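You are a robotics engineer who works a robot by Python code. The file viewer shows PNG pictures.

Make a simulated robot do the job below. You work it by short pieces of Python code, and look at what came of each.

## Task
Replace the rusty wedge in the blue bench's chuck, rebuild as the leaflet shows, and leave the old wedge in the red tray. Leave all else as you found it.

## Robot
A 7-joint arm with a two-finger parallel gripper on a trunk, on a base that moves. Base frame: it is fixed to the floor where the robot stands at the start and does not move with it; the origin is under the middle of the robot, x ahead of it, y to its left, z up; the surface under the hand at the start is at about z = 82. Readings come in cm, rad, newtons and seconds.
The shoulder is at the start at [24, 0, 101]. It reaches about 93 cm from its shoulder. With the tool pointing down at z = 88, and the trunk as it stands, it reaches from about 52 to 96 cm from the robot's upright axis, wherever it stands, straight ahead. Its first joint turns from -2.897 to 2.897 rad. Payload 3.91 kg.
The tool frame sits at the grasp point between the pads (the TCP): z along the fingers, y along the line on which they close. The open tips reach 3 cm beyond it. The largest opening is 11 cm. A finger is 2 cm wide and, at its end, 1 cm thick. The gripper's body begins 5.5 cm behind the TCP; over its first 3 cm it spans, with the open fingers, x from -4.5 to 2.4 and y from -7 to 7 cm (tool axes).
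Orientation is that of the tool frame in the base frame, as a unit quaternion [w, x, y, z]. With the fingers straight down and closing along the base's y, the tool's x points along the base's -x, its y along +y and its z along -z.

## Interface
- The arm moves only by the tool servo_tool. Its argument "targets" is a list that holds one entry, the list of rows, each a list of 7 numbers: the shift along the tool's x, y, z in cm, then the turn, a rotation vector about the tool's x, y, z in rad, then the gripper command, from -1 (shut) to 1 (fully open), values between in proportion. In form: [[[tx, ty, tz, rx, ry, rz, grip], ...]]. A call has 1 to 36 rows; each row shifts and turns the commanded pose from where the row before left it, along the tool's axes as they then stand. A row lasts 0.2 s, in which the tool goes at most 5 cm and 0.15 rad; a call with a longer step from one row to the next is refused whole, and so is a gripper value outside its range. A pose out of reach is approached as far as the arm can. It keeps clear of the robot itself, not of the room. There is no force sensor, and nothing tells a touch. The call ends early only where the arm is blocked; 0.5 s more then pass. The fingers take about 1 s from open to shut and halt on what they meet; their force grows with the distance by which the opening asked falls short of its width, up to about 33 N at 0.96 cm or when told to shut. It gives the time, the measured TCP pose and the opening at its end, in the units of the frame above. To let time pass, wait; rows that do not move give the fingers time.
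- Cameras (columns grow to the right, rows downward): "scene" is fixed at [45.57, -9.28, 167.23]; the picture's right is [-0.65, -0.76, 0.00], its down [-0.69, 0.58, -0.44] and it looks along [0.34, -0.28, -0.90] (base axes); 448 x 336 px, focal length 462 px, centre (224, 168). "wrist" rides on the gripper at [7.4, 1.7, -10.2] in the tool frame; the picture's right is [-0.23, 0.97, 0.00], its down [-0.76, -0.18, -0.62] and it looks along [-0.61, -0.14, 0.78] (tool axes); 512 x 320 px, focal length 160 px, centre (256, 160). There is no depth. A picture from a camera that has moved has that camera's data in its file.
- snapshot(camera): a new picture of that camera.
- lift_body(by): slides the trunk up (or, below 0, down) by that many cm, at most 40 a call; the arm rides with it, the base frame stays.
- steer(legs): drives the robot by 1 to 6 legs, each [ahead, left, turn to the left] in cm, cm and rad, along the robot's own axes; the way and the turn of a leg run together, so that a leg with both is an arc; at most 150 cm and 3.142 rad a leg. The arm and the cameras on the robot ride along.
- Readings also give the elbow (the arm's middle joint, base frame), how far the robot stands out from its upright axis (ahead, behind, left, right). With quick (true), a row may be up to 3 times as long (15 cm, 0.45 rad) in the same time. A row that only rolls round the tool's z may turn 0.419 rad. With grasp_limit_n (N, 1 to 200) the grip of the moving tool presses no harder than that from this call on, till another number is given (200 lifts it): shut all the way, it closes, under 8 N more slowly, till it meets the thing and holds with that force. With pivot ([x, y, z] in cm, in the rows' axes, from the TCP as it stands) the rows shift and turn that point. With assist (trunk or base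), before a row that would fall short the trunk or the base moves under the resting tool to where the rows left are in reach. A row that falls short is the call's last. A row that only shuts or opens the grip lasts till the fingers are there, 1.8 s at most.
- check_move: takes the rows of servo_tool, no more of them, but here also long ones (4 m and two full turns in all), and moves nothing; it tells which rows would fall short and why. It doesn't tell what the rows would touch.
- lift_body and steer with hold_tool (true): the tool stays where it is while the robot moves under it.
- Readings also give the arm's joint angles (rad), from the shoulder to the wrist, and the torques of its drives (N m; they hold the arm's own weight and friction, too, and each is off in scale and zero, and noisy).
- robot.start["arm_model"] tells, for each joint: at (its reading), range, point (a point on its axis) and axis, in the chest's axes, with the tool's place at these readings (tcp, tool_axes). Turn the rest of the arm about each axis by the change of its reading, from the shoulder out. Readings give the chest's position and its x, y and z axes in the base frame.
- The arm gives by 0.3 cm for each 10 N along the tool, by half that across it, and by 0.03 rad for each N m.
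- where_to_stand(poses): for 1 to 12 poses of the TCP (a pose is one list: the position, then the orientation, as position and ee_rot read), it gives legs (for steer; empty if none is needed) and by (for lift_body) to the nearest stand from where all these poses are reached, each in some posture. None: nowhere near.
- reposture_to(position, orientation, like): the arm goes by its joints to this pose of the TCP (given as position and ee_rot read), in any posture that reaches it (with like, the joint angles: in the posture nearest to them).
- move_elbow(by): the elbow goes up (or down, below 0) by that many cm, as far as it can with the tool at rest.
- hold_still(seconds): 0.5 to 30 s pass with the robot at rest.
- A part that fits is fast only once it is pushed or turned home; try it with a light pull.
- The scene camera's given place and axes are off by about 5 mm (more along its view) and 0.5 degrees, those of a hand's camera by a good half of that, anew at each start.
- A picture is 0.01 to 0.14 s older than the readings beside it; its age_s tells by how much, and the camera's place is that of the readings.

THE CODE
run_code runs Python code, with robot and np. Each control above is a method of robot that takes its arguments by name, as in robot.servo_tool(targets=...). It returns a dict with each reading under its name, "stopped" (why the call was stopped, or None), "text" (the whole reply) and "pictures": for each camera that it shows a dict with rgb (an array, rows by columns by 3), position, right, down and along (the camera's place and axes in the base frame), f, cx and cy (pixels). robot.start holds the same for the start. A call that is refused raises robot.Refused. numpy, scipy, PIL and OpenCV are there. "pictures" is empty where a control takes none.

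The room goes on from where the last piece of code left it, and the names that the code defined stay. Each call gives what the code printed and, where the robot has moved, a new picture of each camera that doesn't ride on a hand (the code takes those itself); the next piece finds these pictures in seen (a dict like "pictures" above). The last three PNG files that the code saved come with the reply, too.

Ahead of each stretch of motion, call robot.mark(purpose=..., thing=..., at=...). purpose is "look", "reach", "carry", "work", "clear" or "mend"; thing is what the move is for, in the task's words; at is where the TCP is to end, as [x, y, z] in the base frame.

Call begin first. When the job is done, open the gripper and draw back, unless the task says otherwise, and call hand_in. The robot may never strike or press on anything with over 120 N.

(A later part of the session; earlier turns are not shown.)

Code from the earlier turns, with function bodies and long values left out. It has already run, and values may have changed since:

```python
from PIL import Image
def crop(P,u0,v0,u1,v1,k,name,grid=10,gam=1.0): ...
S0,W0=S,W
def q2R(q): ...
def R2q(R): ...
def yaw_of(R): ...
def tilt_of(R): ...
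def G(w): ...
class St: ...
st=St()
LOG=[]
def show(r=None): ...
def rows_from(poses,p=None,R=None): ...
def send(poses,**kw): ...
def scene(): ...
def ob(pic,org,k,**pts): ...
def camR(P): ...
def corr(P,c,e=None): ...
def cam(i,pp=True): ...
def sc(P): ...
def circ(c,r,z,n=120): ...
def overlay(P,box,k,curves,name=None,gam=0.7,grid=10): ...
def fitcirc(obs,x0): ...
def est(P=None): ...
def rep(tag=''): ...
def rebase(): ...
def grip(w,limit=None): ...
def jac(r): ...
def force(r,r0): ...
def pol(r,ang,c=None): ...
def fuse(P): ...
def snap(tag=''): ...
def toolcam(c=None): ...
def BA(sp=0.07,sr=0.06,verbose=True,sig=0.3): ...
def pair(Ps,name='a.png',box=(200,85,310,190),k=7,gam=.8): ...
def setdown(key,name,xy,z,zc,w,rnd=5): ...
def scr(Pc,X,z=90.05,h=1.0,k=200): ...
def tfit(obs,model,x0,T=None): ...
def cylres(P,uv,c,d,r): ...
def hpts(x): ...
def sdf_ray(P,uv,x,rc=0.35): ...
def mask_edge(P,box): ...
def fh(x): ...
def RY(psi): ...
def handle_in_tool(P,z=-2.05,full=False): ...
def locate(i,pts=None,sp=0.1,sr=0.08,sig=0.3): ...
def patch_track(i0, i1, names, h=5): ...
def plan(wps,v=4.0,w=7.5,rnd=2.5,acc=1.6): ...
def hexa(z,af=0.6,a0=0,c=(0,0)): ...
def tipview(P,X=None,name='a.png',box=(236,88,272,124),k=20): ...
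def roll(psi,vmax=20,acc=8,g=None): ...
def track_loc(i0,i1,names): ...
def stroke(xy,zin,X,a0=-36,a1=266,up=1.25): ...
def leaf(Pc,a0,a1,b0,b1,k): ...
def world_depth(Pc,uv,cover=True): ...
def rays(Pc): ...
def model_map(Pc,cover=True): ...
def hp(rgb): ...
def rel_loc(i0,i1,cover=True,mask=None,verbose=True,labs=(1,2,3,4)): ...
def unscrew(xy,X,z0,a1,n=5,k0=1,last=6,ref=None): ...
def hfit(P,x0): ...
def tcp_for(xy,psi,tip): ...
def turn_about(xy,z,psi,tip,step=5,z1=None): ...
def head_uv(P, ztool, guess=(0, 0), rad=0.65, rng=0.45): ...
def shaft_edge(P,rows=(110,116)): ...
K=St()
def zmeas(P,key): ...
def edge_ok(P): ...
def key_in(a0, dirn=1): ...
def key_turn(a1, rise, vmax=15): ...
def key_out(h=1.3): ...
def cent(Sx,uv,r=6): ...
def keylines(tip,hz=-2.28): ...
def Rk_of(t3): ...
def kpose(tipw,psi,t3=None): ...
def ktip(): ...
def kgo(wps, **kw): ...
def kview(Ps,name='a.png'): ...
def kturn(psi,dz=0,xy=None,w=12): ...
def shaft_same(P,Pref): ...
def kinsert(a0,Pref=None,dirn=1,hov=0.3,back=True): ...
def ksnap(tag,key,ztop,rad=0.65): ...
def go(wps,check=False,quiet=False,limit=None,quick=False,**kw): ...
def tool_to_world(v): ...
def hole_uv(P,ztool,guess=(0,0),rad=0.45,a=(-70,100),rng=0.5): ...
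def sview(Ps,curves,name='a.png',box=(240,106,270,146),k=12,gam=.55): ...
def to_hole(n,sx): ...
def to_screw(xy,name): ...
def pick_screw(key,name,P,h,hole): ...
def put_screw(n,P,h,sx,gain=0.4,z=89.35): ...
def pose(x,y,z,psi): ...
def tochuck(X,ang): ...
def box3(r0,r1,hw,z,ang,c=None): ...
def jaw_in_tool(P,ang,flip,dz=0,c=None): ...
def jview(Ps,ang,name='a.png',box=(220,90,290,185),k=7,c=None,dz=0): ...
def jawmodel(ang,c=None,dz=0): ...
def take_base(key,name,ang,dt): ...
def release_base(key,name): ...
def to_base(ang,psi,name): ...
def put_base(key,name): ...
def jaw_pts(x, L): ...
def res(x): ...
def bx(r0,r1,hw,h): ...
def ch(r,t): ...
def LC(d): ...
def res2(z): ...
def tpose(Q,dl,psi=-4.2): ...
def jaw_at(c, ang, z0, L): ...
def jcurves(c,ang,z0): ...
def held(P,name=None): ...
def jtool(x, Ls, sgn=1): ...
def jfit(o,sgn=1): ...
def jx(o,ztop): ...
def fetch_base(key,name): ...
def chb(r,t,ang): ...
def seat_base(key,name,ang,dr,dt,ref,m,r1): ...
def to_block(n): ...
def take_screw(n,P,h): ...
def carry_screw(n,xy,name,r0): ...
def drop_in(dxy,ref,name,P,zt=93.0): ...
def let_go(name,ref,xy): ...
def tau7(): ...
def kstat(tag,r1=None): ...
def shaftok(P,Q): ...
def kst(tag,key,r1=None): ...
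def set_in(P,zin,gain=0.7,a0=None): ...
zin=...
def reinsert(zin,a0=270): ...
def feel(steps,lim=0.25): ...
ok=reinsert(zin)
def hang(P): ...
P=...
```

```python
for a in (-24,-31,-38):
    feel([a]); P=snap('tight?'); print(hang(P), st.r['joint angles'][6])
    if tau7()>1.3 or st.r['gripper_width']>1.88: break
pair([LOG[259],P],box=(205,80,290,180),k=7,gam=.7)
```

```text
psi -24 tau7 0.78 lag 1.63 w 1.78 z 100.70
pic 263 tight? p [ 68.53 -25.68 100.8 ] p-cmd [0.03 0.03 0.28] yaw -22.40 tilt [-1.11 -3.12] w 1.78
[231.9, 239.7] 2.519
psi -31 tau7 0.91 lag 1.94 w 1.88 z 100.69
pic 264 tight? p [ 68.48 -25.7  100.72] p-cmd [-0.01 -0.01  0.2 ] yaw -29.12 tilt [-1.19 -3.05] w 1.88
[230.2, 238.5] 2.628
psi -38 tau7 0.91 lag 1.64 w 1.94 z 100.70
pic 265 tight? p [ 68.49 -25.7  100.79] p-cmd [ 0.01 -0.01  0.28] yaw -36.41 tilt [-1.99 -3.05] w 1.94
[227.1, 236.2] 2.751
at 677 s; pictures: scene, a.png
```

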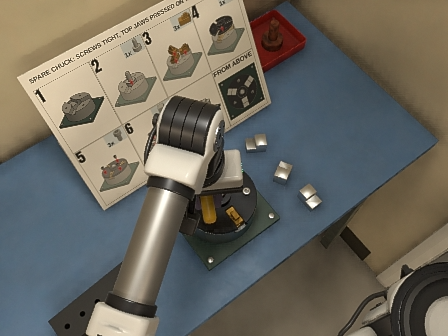

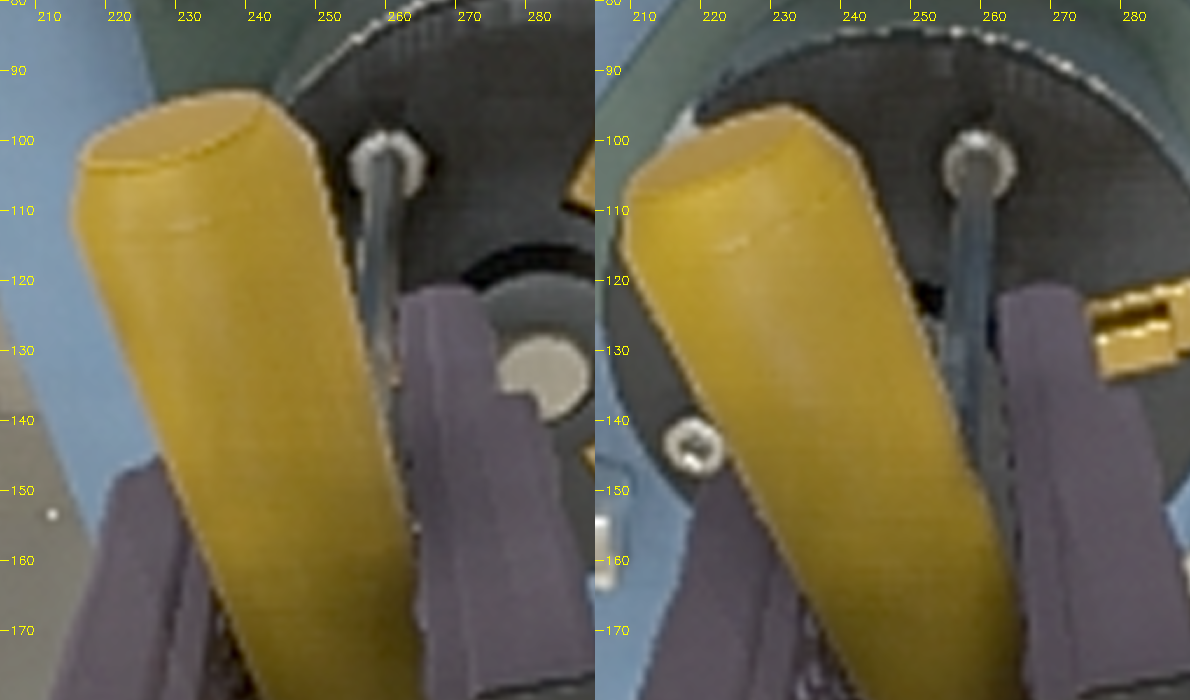

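```python
kturn(-31.5,0.05,w=6); P0=snap('eased'); print(hang(P0),tau7())
K.c=np.array([68.03,-34.15]); K.ztop=90.62; K.ref={}
robot.mark(purpose='carry',thing='hex key',at=[*kpose([*K.c,91.0],270)[0]])
t=ktip()
kgo([(*t[:2],90.9,st.psi,-1,.5),(66.8,-28,92.6,60,-1),(66.8,-32.5,92.6,200,-1),(*K.c,92.0,262,-1),(*K.c,91.1,270,-1,.6)],w=15,rnd=[.4,5,3,.5],acc=1.2); r1=st.r
P=kst('hover',None); print(hang(P)); kview([LOG[258],P])
S=scene(); Image.fromarray(np.hstack([crop(Q,190,165,260,235,9,None,gam=.6) for Q in (S0,S)])).save('b.png')
```

```text
pic 266 eased p [ 68.49 -25.69 100.75] p-cmd [-0.    0.01  0.19] yaw -31.70 tilt [-1.71 -3.31] w 1.8
[232.1, 239.6] 0.28
pic 267 hover p [ 67.97 -33.93 102.49] p-cmd [0.09 0.27 0.46] yaw -90.16 tilt [-3.57 -0.29] w 1.8
  tip [ 68.12 -33.92  91.56] above 0.94 head [ 68.09 -34.15  90.62] head-tip [-0.03 -0.23] score 0.95
  tau7 0.0 lag -0.16 F  cmdtip [ 68.03 -34.15  91.1 ]
[232.9, 241.1]
at 684 s; pictures: scene, a.png, b.png
```

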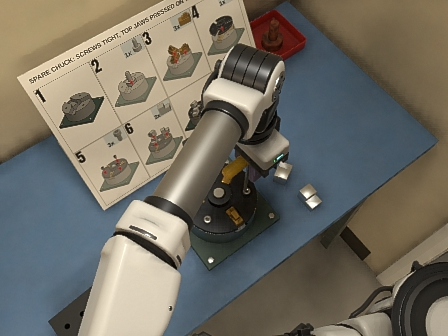

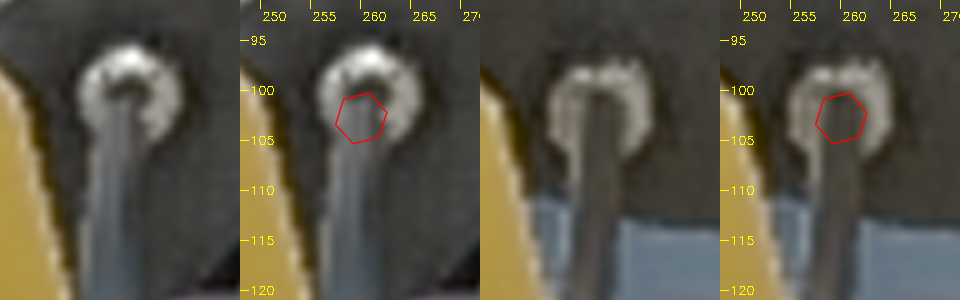

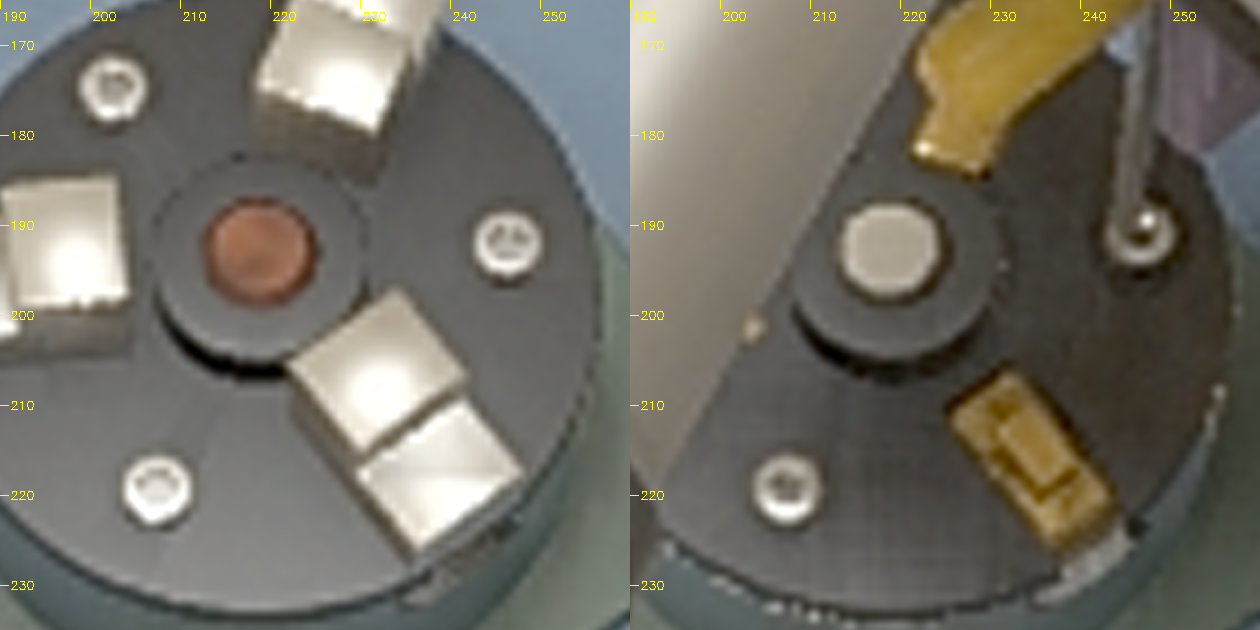

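```python
robot.mark(purpose='work',thing='right cover screw',at=[*kpose([*K.c,90.2],270)[0]])
t=ktip(); kgo([(t[0]-0.02,t[1]-0.1,t[2]-0.45,270,-1)],v=.3,acc=.4); P=kst('hover',None); r1=st.r; K.hov=P
d=(P['hw']-P['tw'])[:2]
if np.abs(d).max()<0.2:
    t=ktip(); xy=t[:2]+0.7*d*(np.linalg.norm(d)>0.06)
    kgo([(*xy,t[2]-(P['tw'][2]-90.33)-0.15,270,-1)],v=0.25,acc=.3); Pa=kst('in?',None,r1); K.ref['a']=len(LOG)-1
    kturn(205,0,w=6); Pb=kst('searched',None,r1)
kview(LOG[-3:])
```

```text
pic 268 hover p [ 67.82 -34.11 101.87] p-cmd [-0.04  0.18  0.29] yaw -90.15 tilt [-3.53 -0.47] w 1.8
  tip [ 67.98 -34.14  90.94] above 0.32 head [ 68.01 -34.19  90.62] head-tip [ 0.03 -0.05] score 0.94
  tau7 0.06 lag -0.15 F  cmdtip [ 68.01 -34.25  90.65]
pic 269 in? p [ 67.86 -34.2  101.77] p-cmd [0.01 0.09 0.96] yaw -90.24 tilt [-3.32 -0.17] w 1.8
  tip [ 68.06 -34.18  90.84] above 0.22 head [ 68.05 -34.05  90.62] head-tip [-0.01  0.13] score 0.93
  tau7 0.09 lag -0.24 F [-1.13 -0.02 16.81] cmdtip [ 68.01 -34.25  89.89]
pic 270 searched p [ 67.84 -34.1  101.77] p-cmd [-0.1   0.05  0.95] yaw -154.97 tilt [-1.45  3.04] w 1.75
  tip [ 67.96 -34.25  90.84] above 0.22 head [ 67.94 -34.23  90.62] head-tip [-0.02  0.02] score 0.89
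  tau7 0.05 lag 0.03 F [-1.7  -0.54 11.2 ] cmdtip [ 68.01 -34.25  89.89]
at 689 s; pictures: scene, a.png
```

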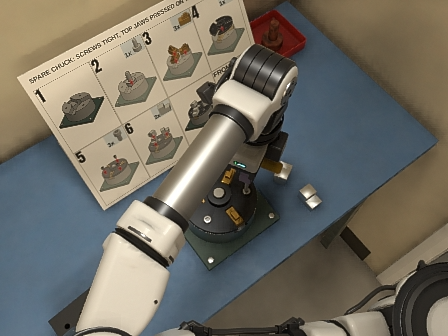

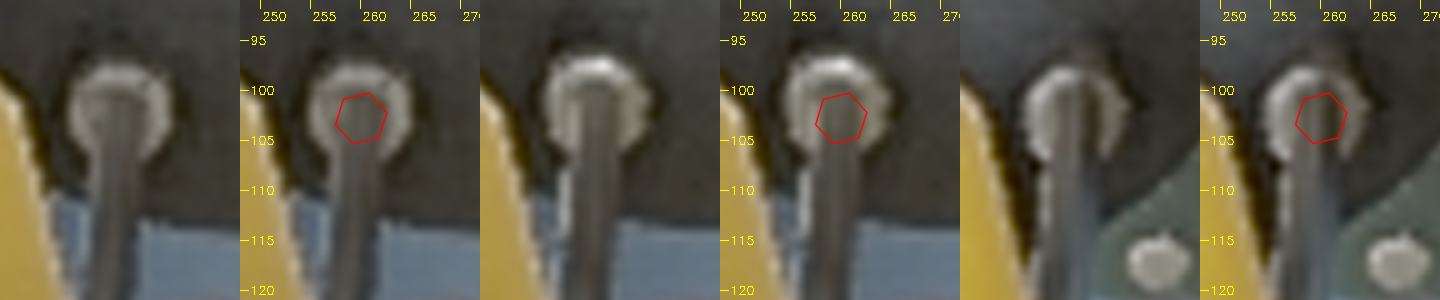

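```python
t=ktip(); kgo([(t[0],t[1],t[2]+0.45,195,-1),(t[0],t[1],t[2]+0.45,135,-1)],w=5,rnd=.2,acc=1.0); Pb=kst('searched 2',None,r1)
kview(LOG[-2:]); print(hang(Pb))
S=scene(); crop(S,225,165,265,210,16,'b.png',gam=.6)
```

```text
pic 271 searched 2 p [ 67.96 -34.04 101.56] p-cmd [-0.14  0.13  0.3 ] yaw 134.98 tilt [2.58 2.82] w 1.75
  tip [ 67.9  -34.14  90.63] above 0.01 head [ 67.98 -34.31  90.61] head-tip [ 0.07 -0.17] score 0.68
  tau7 0.03 lag -0.02 F [-1.21  0.57  0.5 ] cmdtip [ 68.01 -34.25  90.34]
[233.4, 241.5]
at 693 s; pictures: scene, a.png, b.png
```

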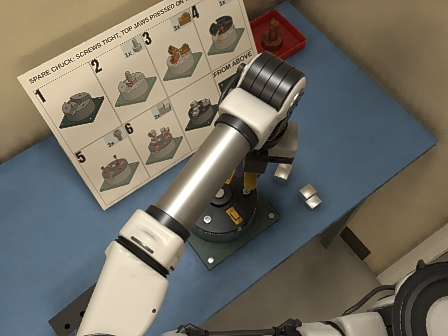

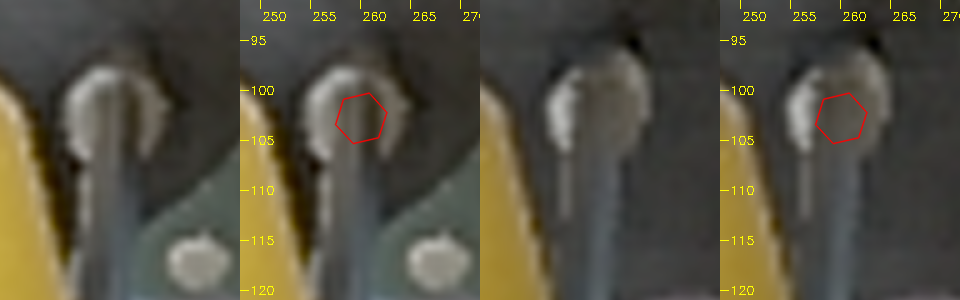

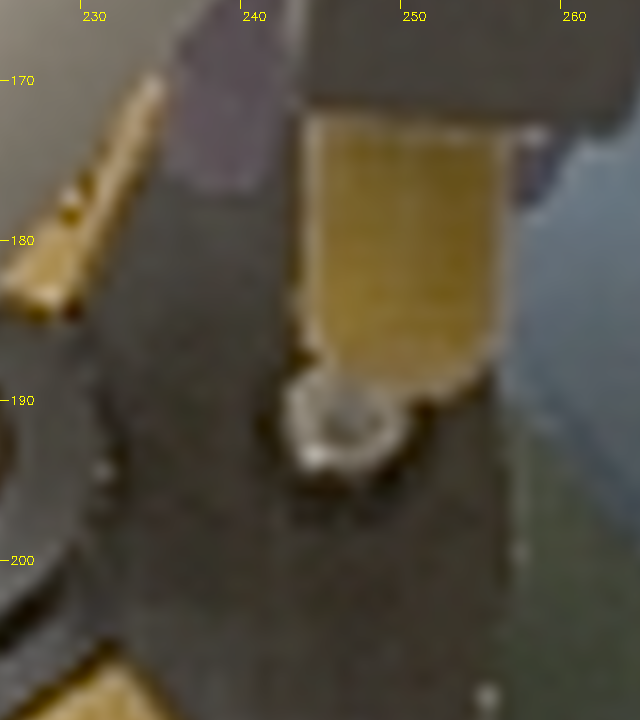

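```python
t=ktip(); kgo([(t[0],t[1],t[2]-0.3,100,-1),(t[0],t[1],t[2]-0.36,-30,-1)],w=12,rnd=.2,acc=1.4); Pc=kst('stroke end 1',None,r1); K.ref['b']=len(LOG)-1
kview(LOG[-2:]); print(hang(Pc))
```

```text
pic 272 stroke end 1 p [ 67.84 -34.37 101.28] p-cmd [-0.1   0.04  0.37] yaw -30.04 tilt [-1.8  -3.15] w 1.76
  tip [ 67.86 -34.22  90.34] above -0.28 head [ 67.98 -34.12  90.61] head-tip [0.12 0.1 ] score 0.91
  tau7 0.06 lag -0.04 F [-1.66  1.75 -5.03] cmdtip [ 68.01 -34.25  89.98]
[234.0, 240.7]
at 697 s; pictures: scene, a.png
```

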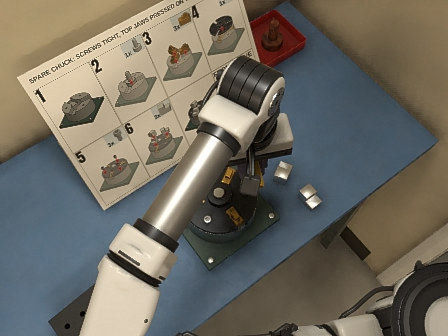

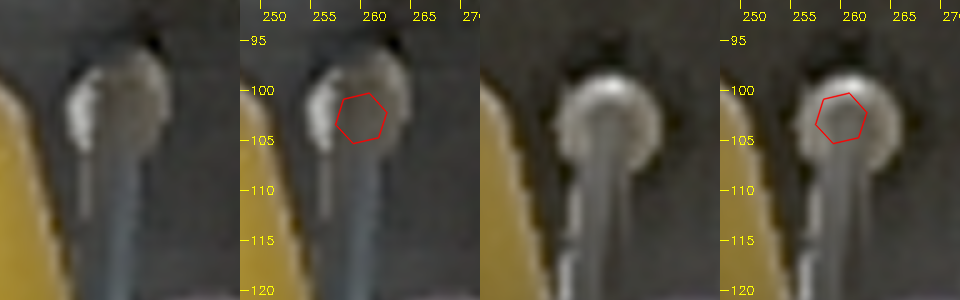

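```python
K.t3=np.array([0.05,0.93,10.9]); K.c=np.array([68.0,-34.22]); zin=90.34; K.hov=LOG[267]
def strokes(ns,a1=-32):
    global zin
    for n in ns:
        K.ztop=zin+0.35
        if not reinsert(zin): return False
        kturn(a1,-0.1,w=13); Pc=kst('stroke end %d'%n,'b',K.r1); zin=Pc['tw'][2]
    return True
ok=strokes([2,3])
kview(LOG[-3:])
```

```text
pic 273 hover p [ 67.73 -34.15 102.37] p-cmd [-0.1   0.11  0.19] yaw -90.10 tilt [-3.9  -0.11] w 1.76
  tip [ 67.94 -34.09  91.47] above 0.78 head [ 67.99 -34.04  90.69] head-tip [0.05 0.05] score 0.94
  tau7 0.01 lag -0.10 F  cmdtip [ 68.   -34.22  91.24]
  shaft match 0.53
pic 274 in? p [ 67.76 -34.12 101.62] p-cmd [-0.11  0.1   0.72] yaw -90.05 tilt [-3.54 -0.01] w 1.82
  tip [ 68.03 -34.05  90.71] above 0.02 head [ 68.04 -34.    90.69] head-tip [0.01 0.05] score 0.92
  tau7 0.01 lag -0.05 F [ 0.51  0.03 14.08] cmdtip [ 68.03 -34.19  89.96]
at 704 s; pictures: scene, a.png
```

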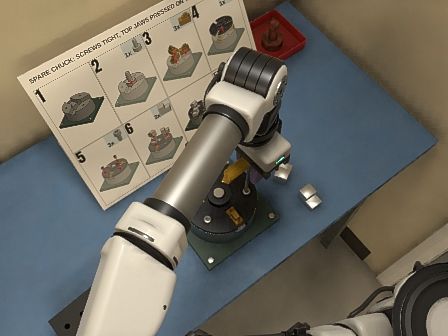

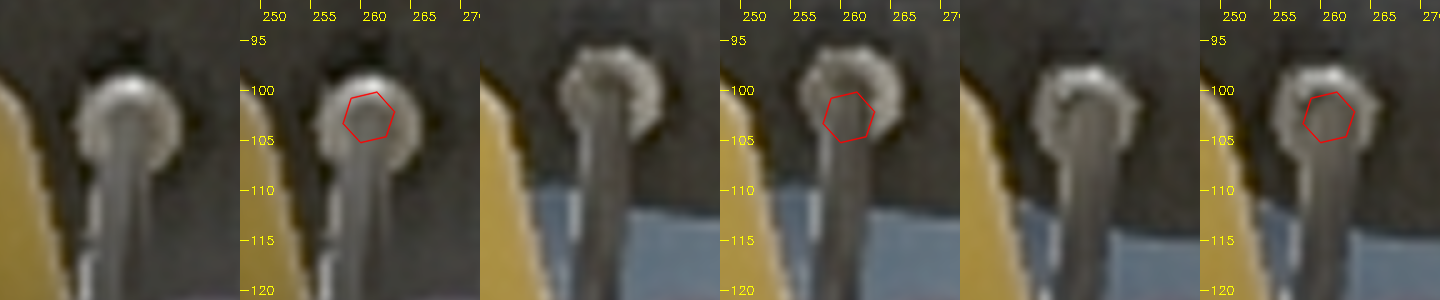

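```python
K.t3=np.array([0.03,1.0,10.9]); t=ktip(); print(t)
kgo([(t[0]-0.12,t[1],t[2]+0.3,272,-1),(t[0]-0.12,t[1],t[2]+0.25,205,-1)],w=5,rnd=.1,acc=1.0); Pb=kst('searched',None,K.r1)
kview(LOG[-2:])
```

```text
[ 68.1  -34.21  89.96]
pic 275 searched p [ 67.79 -34.05 101.4 ] p-cmd [-0.11  0.03  0.25] yaw -155.15 tilt [-1.91  4.03] w 1.77
  tip [ 67.87 -34.17  90.46] above -0.23 head [ 67.96 -34.15  90.69] head-tip [0.09 0.03] score 0.74
  tau7 -0.04 lag -0.15 F [-1.19 -0.14  1.19] cmdtip [ 67.98 -34.21  90.21]
at 708 s; pictures: scene, a.png
```

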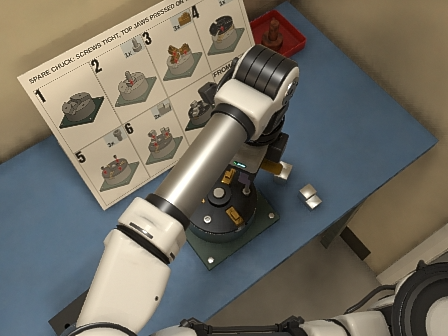

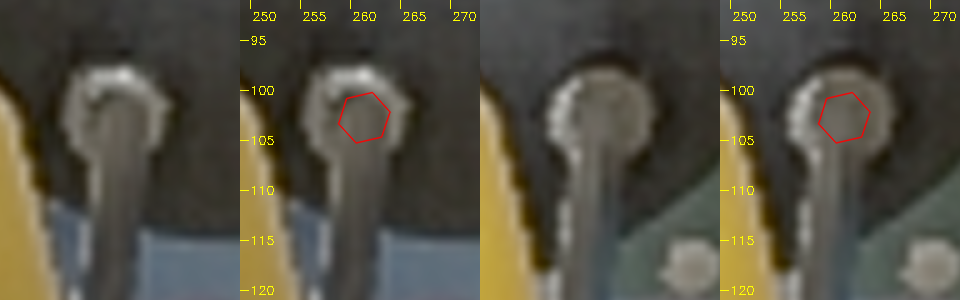

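```python
kturn(-32,-0.28,w=13); Pc=kst('stroke end 2','b',K.r1); zin=Pc['tw'][2]
def set_in(P,zin,gain=0.7):
    a0=st.psi; d=(P['hw']-P['tw'])[:2]; K.hov=P; K.r1=st.r; t=ktip(); xy=t[:2]+gain*d*(np.linalg.norm(d)>0.06)
    kgo([(*xy,t[2]-(P['tw'][2]-zin)+0.02,a0,-1)],v=0.35,acc=.4); P2=kst('in?','a',K.r1); K.lost=0
    if P2['tw'][2]<zin+0.22: return True
    kturn(a0-65,0,w=6); P2=kst('searched',None,K.r1); K.lost=30
    return P2['tw'][2]<zin+0.2
def strokes(ns,a1=-32):
    global zin
    for n in ns:
        K.ztop=zin+0.35
        if not reinsert(zin): return False
        kturn(a1,-0.25,w=13); Pc=kst('stroke end %d'%n,'b',K.r1); zin=Pc['tw'][2]
    return True
K.c=np.array([67.98,-34.2]); K.hov=LOG[273]; K.t3=np.array([0.04,0.97,10.9])
ok=strokes([3])
kview(LOG[-3:])
```

```text
pic 276 stroke end 2 p [ 67.86 -34.45 101.26] p-cmd [-0.03 -0.06  0.39] yaw -32.05 tilt [-2.33 -3.88] w 1.77
  tip [ 67.93 -34.26  90.35] above -0.34 head [ 67.91 -34.17  90.68] head-tip [-0.02  0.1 ] score 0.92
  tau7 -0.03 lag -0.05 F [-1.78 -0.75  0.66] cmdtip [ 67.98 -34.21  89.93]
pic 277 hover p [ 67.81 -34.35 102.43] p-cmd [ 0.   -0.11  0.24] yaw -90.09 tilt [-4.19 -0.18] w 1.77
  tip [ 67.97 -34.28  91.51] above 0.81 head [ 68.03 -34.03  90.7 ] head-tip [0.05 0.25] score 0.95
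  tau7 0.03 lag -0.09 F  cmdtip [ 67.98 -34.2   91.25]
  shaft match 0.63
pic 278 in? p [ 67.79 -34.   101.64] p-cmd [-0.05  0.06  0.59] yaw -90.24 tilt [-4.09 -0.03] w 1.77
  tip [ 67.98 -33.92  90.67] above -0.03 head [ 68.05 -33.99  90.7 ] head-tip [ 0.07 -0.07] score 0.94
  tau7 0.04 lag -0.24 F [0.14 1.23 6.77] cmdtip [ 68.02 -34.03  90.11]
pic 279 searched p [ 67.9  -33.87 101.47] p-cmd [-0.03  0.04  0.42] yaw -155.07 tilt [-1.62  3.66] w 1.77
  tip [ 68.04 -34.04  90.53] above -0.17 head [ 68.15 -34.11  90.69] head-tip [ 0.11 -0.07] score 0.83
  tau7 0.02 lag -0.07 F [ 1.64 -1.83  6.59] cmdtip [ 68.02 -34.03  90.11]
pic 280 stroke end 3 p [ 67.96 -34.34 101.32] p-cmd [ 0.03 -0.14  0.51] yaw -32.35 tilt [-1.74 -3.68] w 1.77
  tip [ 68.08 -34.19  90.43] above -0.27 head [ 67.9  -34.06  90.7 ] head-tip [-0.17  0.12] score 0.88
  tau7 0.06 lag -0.35 F [ 2.47 -1.19 11.61] cmdtip [ 68.02 -34.03  89.86]
at 727 s; pictures: scene, a.png
```

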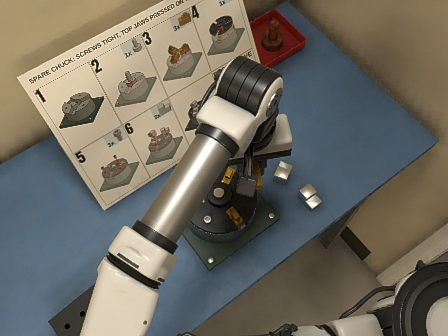

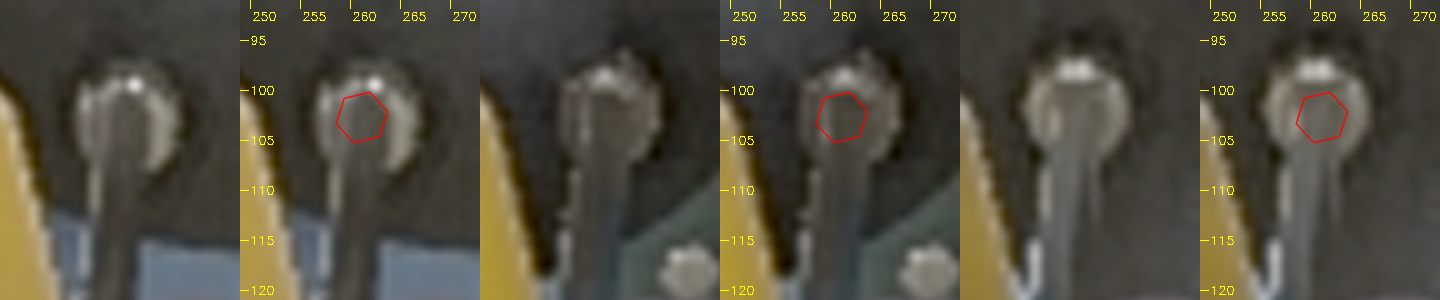

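```python
K.c=np.array([67.99,-34.21]); K.ztop=90.55
t=ktip(); kgo([(*t[:2],91.05,st.psi,-1,.6),(*K.c,91.05,270,-1),(*K.c,90.7,270,-1,.3)],w=17,rnd=[0.25,.2],acc=1.4)
P=kst('hover','a'); kview([P])
S2=scene(); Image.fromarray(np.hstack([crop(Q,236,180,258,202,24,None,gam=.6,grid=2) for Q in (S0,S,S2)])).save('b.png')
```

```text
pic 281 hover p [ 67.78 -34.26 101.98] p-cmd [-0.03 -0.01  0.34] yaw -90.20 tilt [-4.19 -0.23] w 1.77
  tip [ 67.99 -34.23  91.03] above 0.48 head [ 67.94 -34.04  90.55] head-tip [-0.05  0.19] score 0.94
  tau7 -0.02 lag -0.20 F  cmdtip [ 67.99 -34.21  90.7 ]
at 732 s; pictures: scene, a.png, b.png
```

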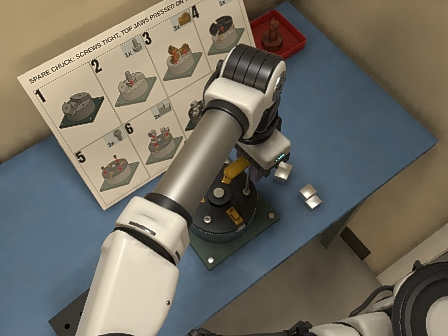

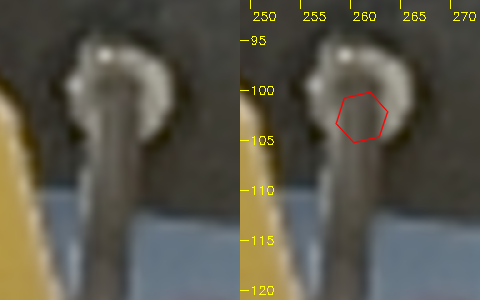

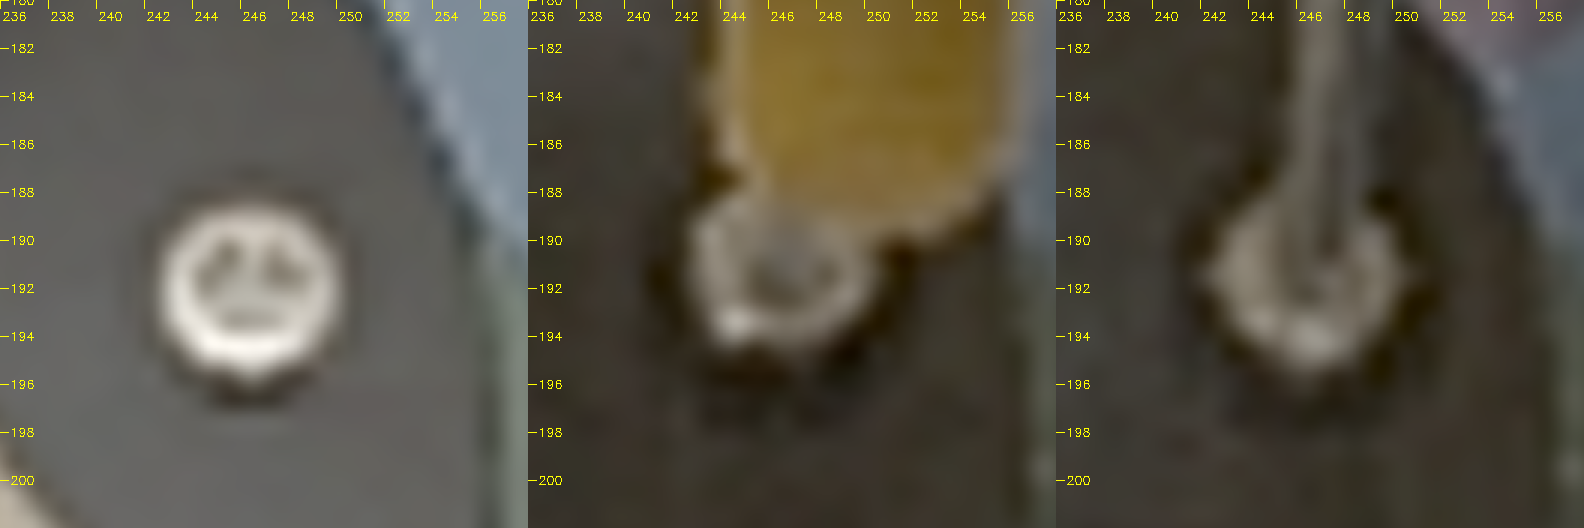

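```python
K.r1=st.r; K.hov=P; t=ktip(); xy=t[:2]+[-0.02,0.07]
kgo([(*xy,t[2]-0.72,275,-1)],v=0.3,acc=.4); P2=kst('in?','a',K.r1)
if P2['tw'][2]>90.38:
    kturn(210,0,w=5); P2=kst('searched',None,K.r1)
kview(LOG[-3:])
```

```text
pic 282 in? p [ 67.75 -34.26 101.42] p-cmd [-0.05 -0.07  0.5 ] yaw -85.17 tilt [-4.09 -0.64] w 1.77
  tip [ 67.93 -34.25  90.5 ] above -0.05 head [ 68.06 -34.03  90.54] head-tip [0.13 0.22] score 0.90
  tau7 -0.06 lag -0.17 F [ 0.56 -0.97  5.87] cmdtip [ 67.97 -34.14  89.98]
pic 283 searched p [ 67.78 -34.   101.34] p-cmd [-0.09  0.03  0.42] yaw -150.12 tilt [-2.12  3.72] w 1.77
  tip [ 67.9  -34.11  90.4 ] above -0.15 head [ 67.96 -34.12  90.55] head-tip [ 0.06 -0.  ] score 0.87
  tau7 0.02 lag -0.12 F [ 0.88 -0.   -0.31] cmdtip [ 67.97 -34.14  89.98]
at 736 s; pictures: scene, a.png
```

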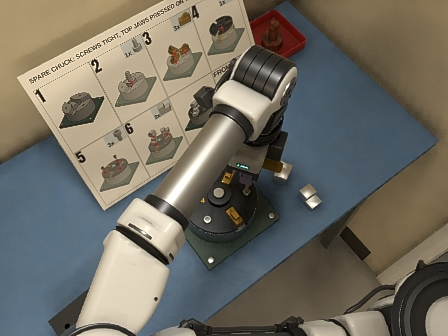

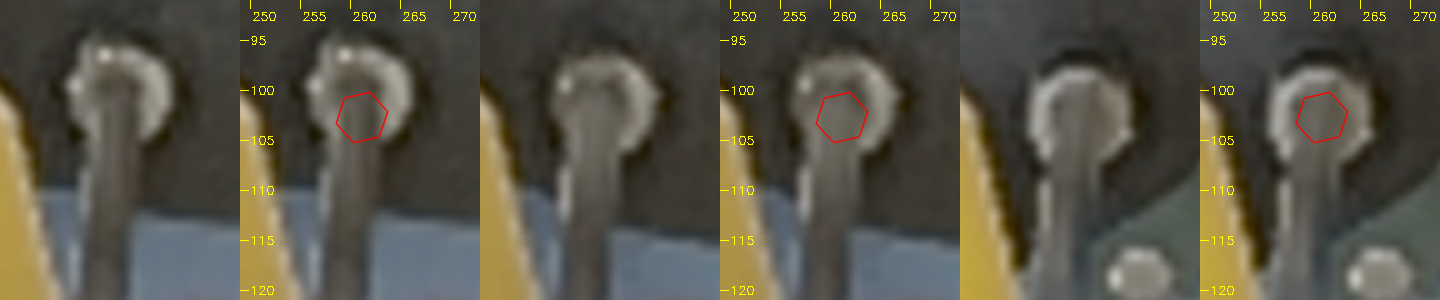

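```python
t=ktip(); kgo([(t[0],t[1],t[2]-0.32,180,-1),(t[0],t[1],t[2]-0.36,90,-1)],w=12,rnd=.2,acc=1.4); Pc=kst('mid stroke 4',None,K.r1)
if Pc['tw'][2]<90.2:
    kturn(-30,-0.04,w=12); Pc=kst('stroke end 4','b',K.r1); zin=Pc['tw'][2]
kview(LOG[-3:])
```

```text
pic 284 mid stroke 4 p [ 68.06 -34.27 101.05] p-cmd [-0.07 -0.1   0.49] yaw 89.88 tilt [4.23 0.48] w 1.77
  tip [ 67.9  -34.21  90.11] above -0.44 head [ 67.95 -34.32  90.55] head-tip [ 0.05 -0.11] score 0.51
  tau7 0.02 lag -0.12 F [ 0.41  0.27 -4.39] cmdtip [ 67.97 -34.14  89.62]
pic 285 stroke end 4 p [ 67.92 -34.37 100.97] p-cmd [ 0.03 -0.05  0.45] yaw -29.84 tilt [-1.89 -3.53] w 1.77
  tip [ 67.96 -34.18  90.04] above -0.51 head [ 67.92 -34.03  90.54] head-tip [-0.04  0.15] score 0.95
  tau7 -0.01 lag 0.16 F [-0.02  1.28 -0.92] cmdtip [ 67.97 -34.14  89.58]
at 742 s; pictures: scene, a.png
```

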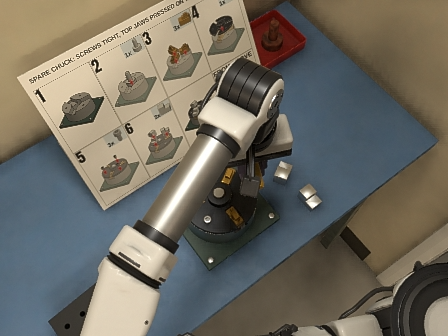

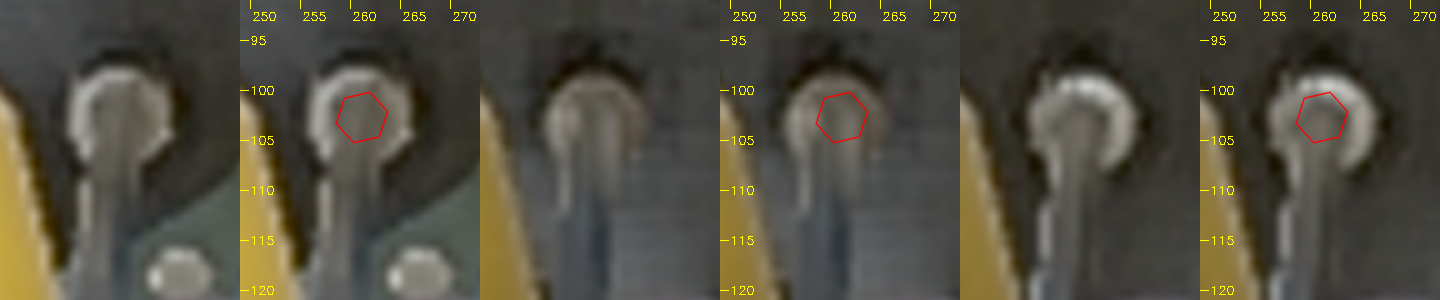

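```python
def hover(zin,a0,lift=0.75):
    t=ktip(); off=LOG[-1]['tw'][2]-t[2]
    kgo([(*t[:2],zin+lift,st.psi,-1,.6),(*K.c,zin+lift,a0,-1),(*K.c,zin+0.4,a0,-1,.3)],w=17,rnd=[0.25,.2],acc=1.4)
    P=kst('hover','a'); K.r1=st.r; return P
def enter(P,zin,gain=0.5):
    a0=st.psi; d=(P['hw']-P['tw'])[:2]; t=ktip(); xy=t[:2]+gain*d*(np.linalg.norm(d)>0.08)
    kgo([(*xy,t[2]-(P['tw'][2]-zin)-0.02,a0,-1)],v=0.3,acc=.4); P2=kst('in?','a',K.r1)
    if P2['tw'][2]<zin+0.22: return True
    kturn(a0-65,0,w=5); P2=kst('searched',None,K.r1)
    return P2['tw'][2]<zin+0.22
K.c=np.array([68.0,-34.08]); K.ztop=zin+0.38
P=hover(zin,274); m=shaftok(P,K.hov); print('match',m); ok=False
if m>0.45 and np.abs(P['hw']-P['tw'])[:2].max()<0.3: ok=enter(P,zin)
print(ok); kview(LOG[-3:])
```

```text
pic 286 hover p [ 67.87 -34.22 101.82] p-cmd [ 0.04 -0.1   0.43] yaw -86.34 tilt [-4.2  -0.38] w 1.77
  tip [ 68.03 -34.15  90.88] above 0.45 head [ 67.99 -34.09  90.43] head-tip [-0.03  0.07] score 0.92
  tau7 0.04 lag -0.34 F  cmdtip [ 68.   -34.08  90.44]
match 0.604928758871573
pic 287 in? p [ 67.83 -34.2  100.9 ] p-cmd [ 0.01 -0.07  0.37] yaw -86.45 tilt [-4.38 -0.16] w 1.77
  tip [ 67.96 -34.1   89.97] above -0.46 head [ 68.03 -34.03  90.42] head-tip [0.07 0.07] score 0.91
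  tau7 0.07 lag -0.45 F [-0.46  0.58  0.26] cmdtip [ 68.   -34.08  89.59]
True
at 748 s; pictures: scene, a.png
```

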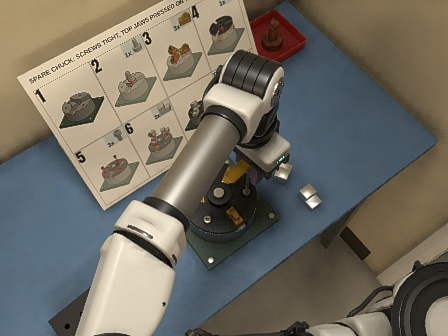

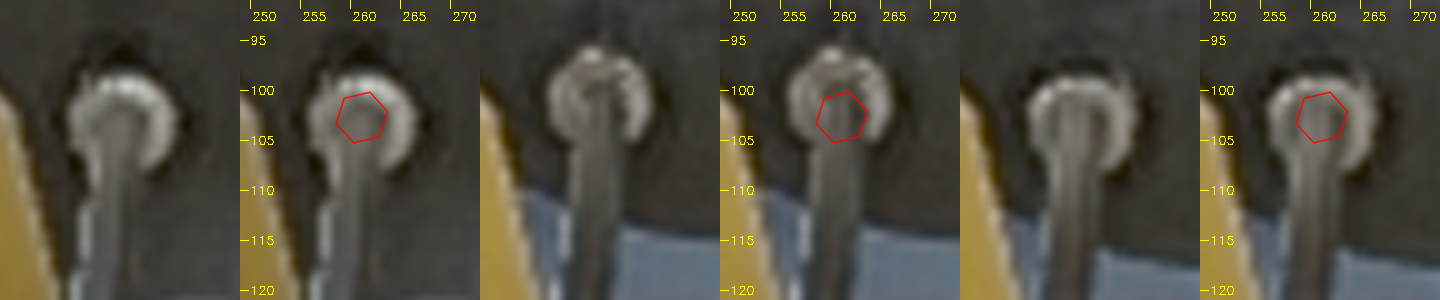

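```python
t=ktip(); kgo([(67.98,-34.14,t[2]-0.1,110,-1)],w=12,acc=1.4); print(tau7(),st.r['gripper_width'])
tight=abs(tau7())>.25 or feel([65,20,-25]); Pc=kst('stroke 5',None,K.r1); print(tight,hang(Pc))
kview(LOG[-2:])
```

```text
0.0 1.77
psi 65 tau7 0.08 lag 0.00 w 1.77 z 100.84
psi 20 tau7 0.00 lag -0.05 w 1.77 z 100.68
psi -25 tau7 0.02 lag -0.06 w 1.77 z 100.89
pic 288 stroke 5 p [ 67.82 -34.37 100.89] p-cmd [-0.09 -0.05  0.5 ] yaw -25.31 tilt [-1.23 -3.38] w 1.77
  tip [ 67.96 -34.12  89.95] above -0.47 head [ 67.9  -34.04  90.42] head-tip [-0.06  0.08] score 0.94
  tau7 0.02 lag -0.31 F [1.28 2.03 0.31] cmdtip [ 67.98 -34.14  89.44]
False [233.8, 240.9]
at 757 s; pictures: scene, a.png
```

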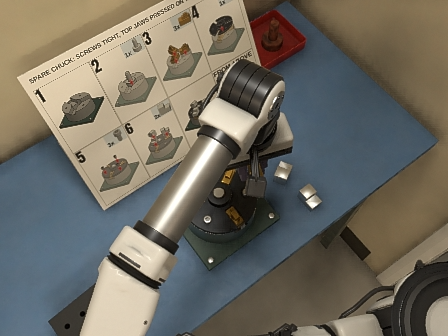

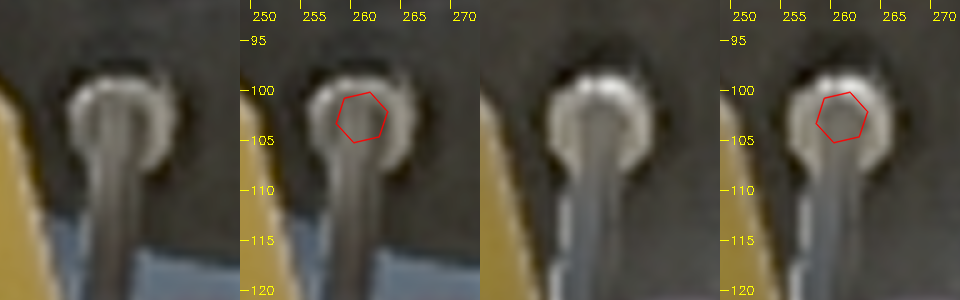

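```python
zin=89.9; K.ztop=zin+0.38; K.hov=LOG[286]
P=hover(zin,279); m=shaftok(P,K.hov); print('match',m); ok=False
if m>0.45 and np.abs(P['hw']-P['tw'])[:2].max()<0.3: ok=enter(P,zin)
if ok:
    t=ktip(); kgo([(67.98,-34.12,t[2]-0.08,st.psi-42,-1)],w=10,acc=1.4); print(st.psi,tau7(),st.r['gripper_width'])
    tight=abs(tau7())>.2 or feel(np.arange(st.psi-45,-30,-45),lim=.2); Pc=kst('stroke 6',None,K.r1); print(tight,hang(Pc))
kview(LOG[-3:])
```

```text
pic 289 hover p [ 67.9  -34.17 101.66] p-cmd [ 0.07 -0.03  0.42] yaw -81.40 tilt [-4.23 -0.65] w 1.76
  tip [ 68.01 -34.08  90.75] above 0.47 head [ 68.19 -34.11  90.27] head-tip [ 0.18 -0.02] score 0.80
  tau7 0.05 lag -0.40 F  cmdtip [ 68.   -34.08  90.3 ]
match 0.31299258662914625
at 763 s; pictures: scene, a.png
```

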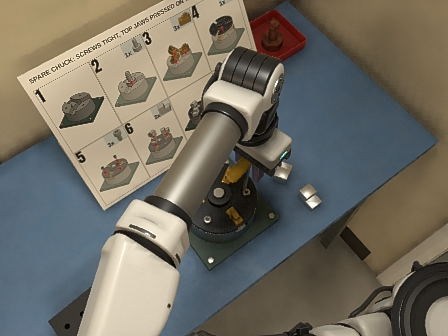

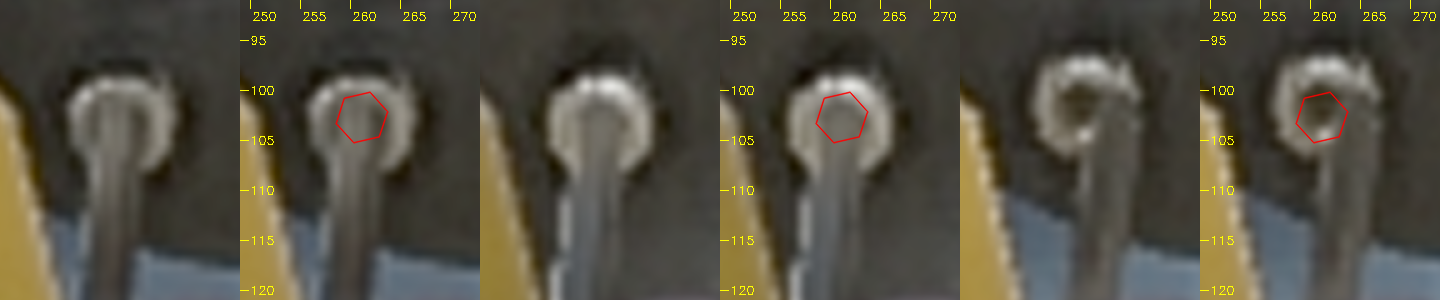

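```python
robot.mark(purpose='mend',thing='hex key',at=[*st.p])
K.t3=np.array([0.04,1.47,10.85]); t=ktip(); print(t)
kgo([(*K.c,t[2]+0.05,279,-1)],v=.25,acc=.3); P=kst('hover','a'); K.r1=st.r
kview(LOG[-2:])
```

```text
[ 68.5  -34.    90.31]
pic 290 hover p [ 67.79 -34.28 101.78] p-cmd [ 0.05 -0.13  0.47] yaw -81.34 tilt [-5.86 -0.94] w 1.76
  tip [ 68.09 -34.18  90.81] above 0.53 head [ 68.01 -34.1   90.29] head-tip [-0.08  0.08] score 0.86
  tau7 0.04 lag -0.34 F  cmdtip [ 68.   -34.08  90.36]
at 763 s; pictures: scene, a.png
```

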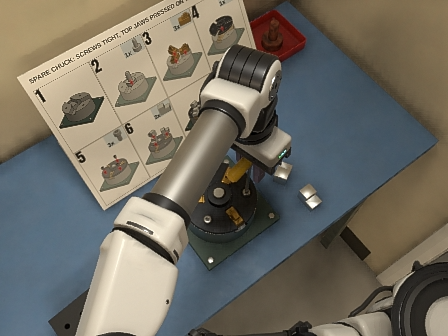

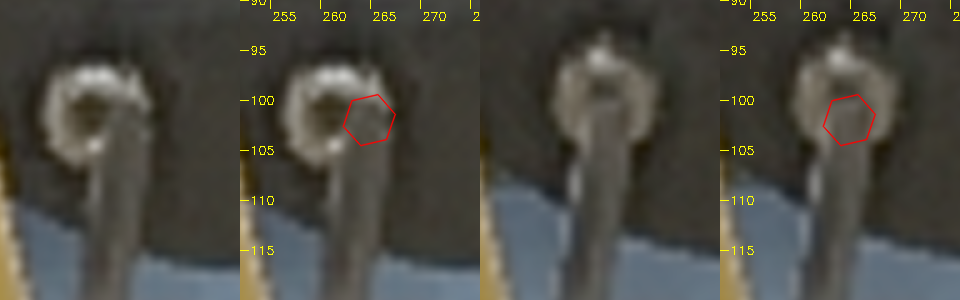

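```python
robot.mark(purpose='work',thing='right cover screw',at=[*kpose([*K.c,89.9],279)[0]])
K.hov=P; ok=enter(P,zin)
if ok:
    t=ktip(); kgo([(67.98,-34.1,t[2]-0.08,st.psi-42,-1)],w=10,acc=1.4); print(st.psi,tau7(),st.r['gripper_width'])
    tight=abs(tau7())>.2 or feel(np.arange(st.psi-45,-30,-45),lim=.2); Pc=kst('stroke 6',None,K.r1); print(tight,hang(Pc))
kview(LOG[-3:])
```

```text
pic 291 in? p [ 67.7  -34.33 100.72] p-cmd [-0.   -0.21  0.34] yaw -81.40 tilt [-5.88 -0.65] w 1.76
  tip [ 68.01 -34.13  89.79] above -0.49 head [ 68.03 -34.06  90.28] head-tip [0.02 0.07] score 0.84
  tau7 0.06 lag -0.40 F [-0.19  1.14  3.23] cmdtip [ 67.96 -34.04  89.43]
237.0 0.07 1.76
psi 192 tau7 0.08 lag -0.28 w 1.76 z 100.67
psi 147 tau7 0.03 lag 0.05 w 1.76 z 100.70
psi 102 tau7 0.77 lag 0.20 w 1.79 z 100.57
pic 292 stroke 6 p [ 68.16 -34.16 100.66] p-cmd [-0.06 -0.09  0.41] yaw 102.15 tilt [6.13 1.57] w 1.79
  tip [ 67.9  -34.21  89.72] above -0.56 head [ 67.9  -34.26  90.28] head-tip [ 0.   -0.05] score 0.85
  tau7 0.77 lag 0.15 F [-0.95  0.36  3.41] cmdtip [ 67.98 -34.1   89.3 ]
True [231.5, 238.8]
at 772 s; pictures: scene, a.png
```

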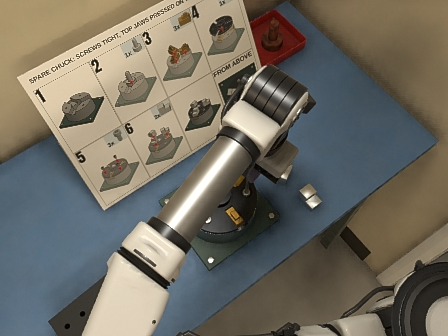

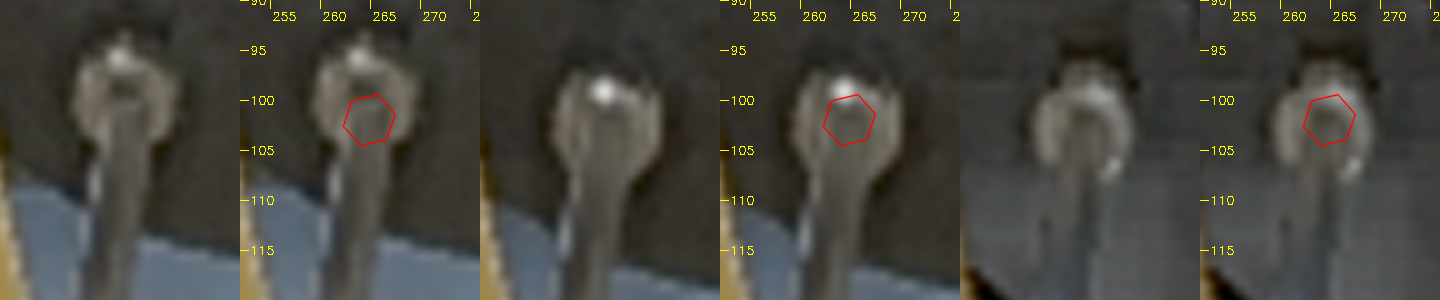

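```python
def pull_up(n=4,step=7):
    for k in range(n):
        feel([st.psi-step]); P=snap('tight?'); h=hang(P); print(h)
        if tau7()>1.3 or st.r['gripper_width']>1.89 or h[0]<228.3: break
    return P
P=pull_up()
pair([LOG[291],P],box=(205,80,290,180),k=7,gam=.7)
```

```text
psi 95 tau7 0.84 lag 0.28 w 1.83 z 100.57
pic 293 tight? p [ 68.18 -34.1  100.65] p-cmd [-0.04 -0.    0.4 ] yaw 95.33 tilt [6.27 0.73] w 1.83
[230.9, 238.4]
psi 88 tau7 0.93 lag 0.55 w 1.91 z 100.73
pic 294 tight? p [ 68.19 -34.21 100.73] p-cmd [-0.03 -0.08  0.49] yaw 88.45 tilt [6.42 0.  ] w 1.91
[227.5, 235.5]
at 774 s; pictures: scene, a.png
```

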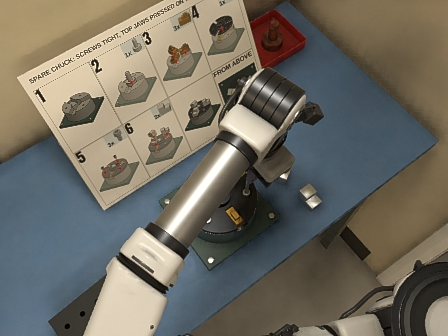

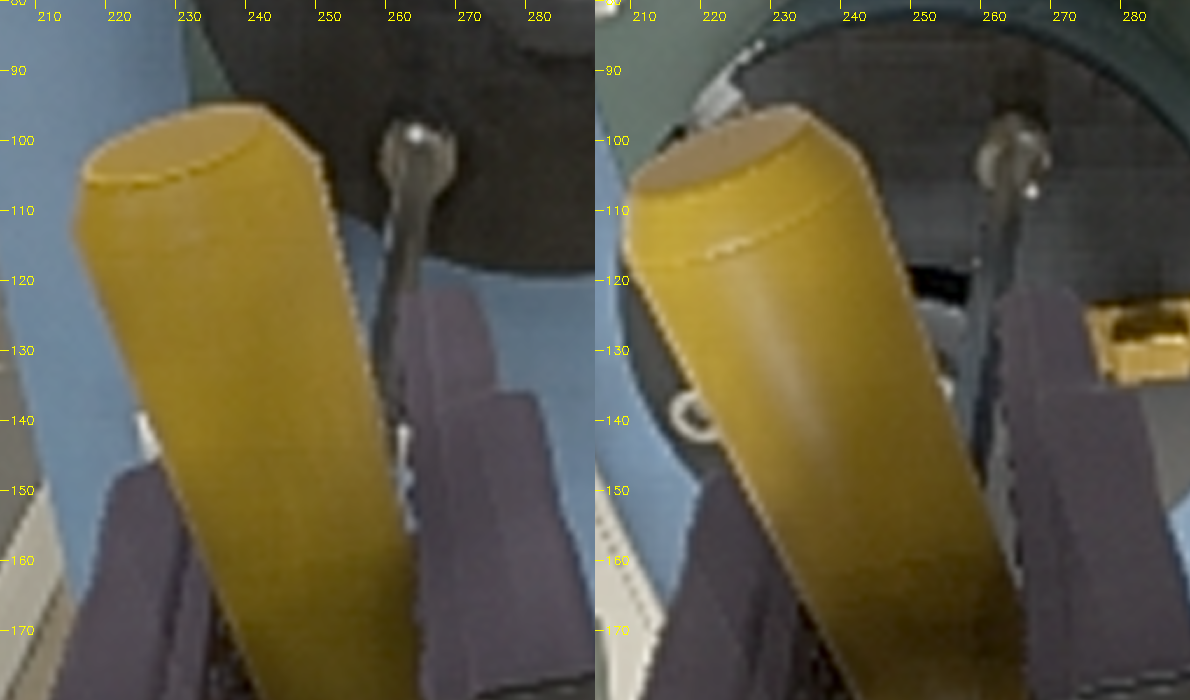

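```python
kturn(st.psi+7,0.05,w=6); P0=snap('eased'); print(hang(P0),tau7())
K.c=np.array([75.84,-30.28]); K.ztop=90.68; K.ref={}
robot.mark(purpose='carry',thing='hex key',at=[*kpose([*K.c,91.0],275)[0]])
t=ktip()
kgo([(*t[:2],90.7,st.psi,-1,.5),(69.5,-34.5,92.2,140,-1),(74,-33,92.2,230,-1),(*K.c,91.9,270,-1),(*K.c,90.95,275,-1,.5)],w=15,rnd=[.4,3,3,.5],acc=1.2); K.r1=st.r
P=kst('hover',None); K.ref['a']=len(LOG)-1; print(hang(P),st.r['joint angles']); kview([LOG[290],P])
```

```text
pic 295 eased p [ 68.11 -34.22 100.72] p-cmd [-0.11 -0.11  0.43] yaw 93.47 tilt [6.39 0.7 ] w 1.81
[232.1, 239.4] 0.05
pic 296 hover p [ 75.58 -30.51 102.34] p-cmd [ 0.   -0.17  0.45] yaw -85.33 tilt [-6.38 -0.67] w 1.8
  tip [ 75.83 -30.48  91.4 ] above 0.72 head [ 75.82 -30.31  90.68] head-tip [-0.    0.17] score 0.95
  tau7 0.03 lag -0.33 F  cmdtip [ 75.84 -30.28  90.95]
[233.0, 240.5] [-1.072, 1.916, 1.435, 2.012, 1.101, 1.597, -2.615]
at 780 s; pictures: scene, a.png
```

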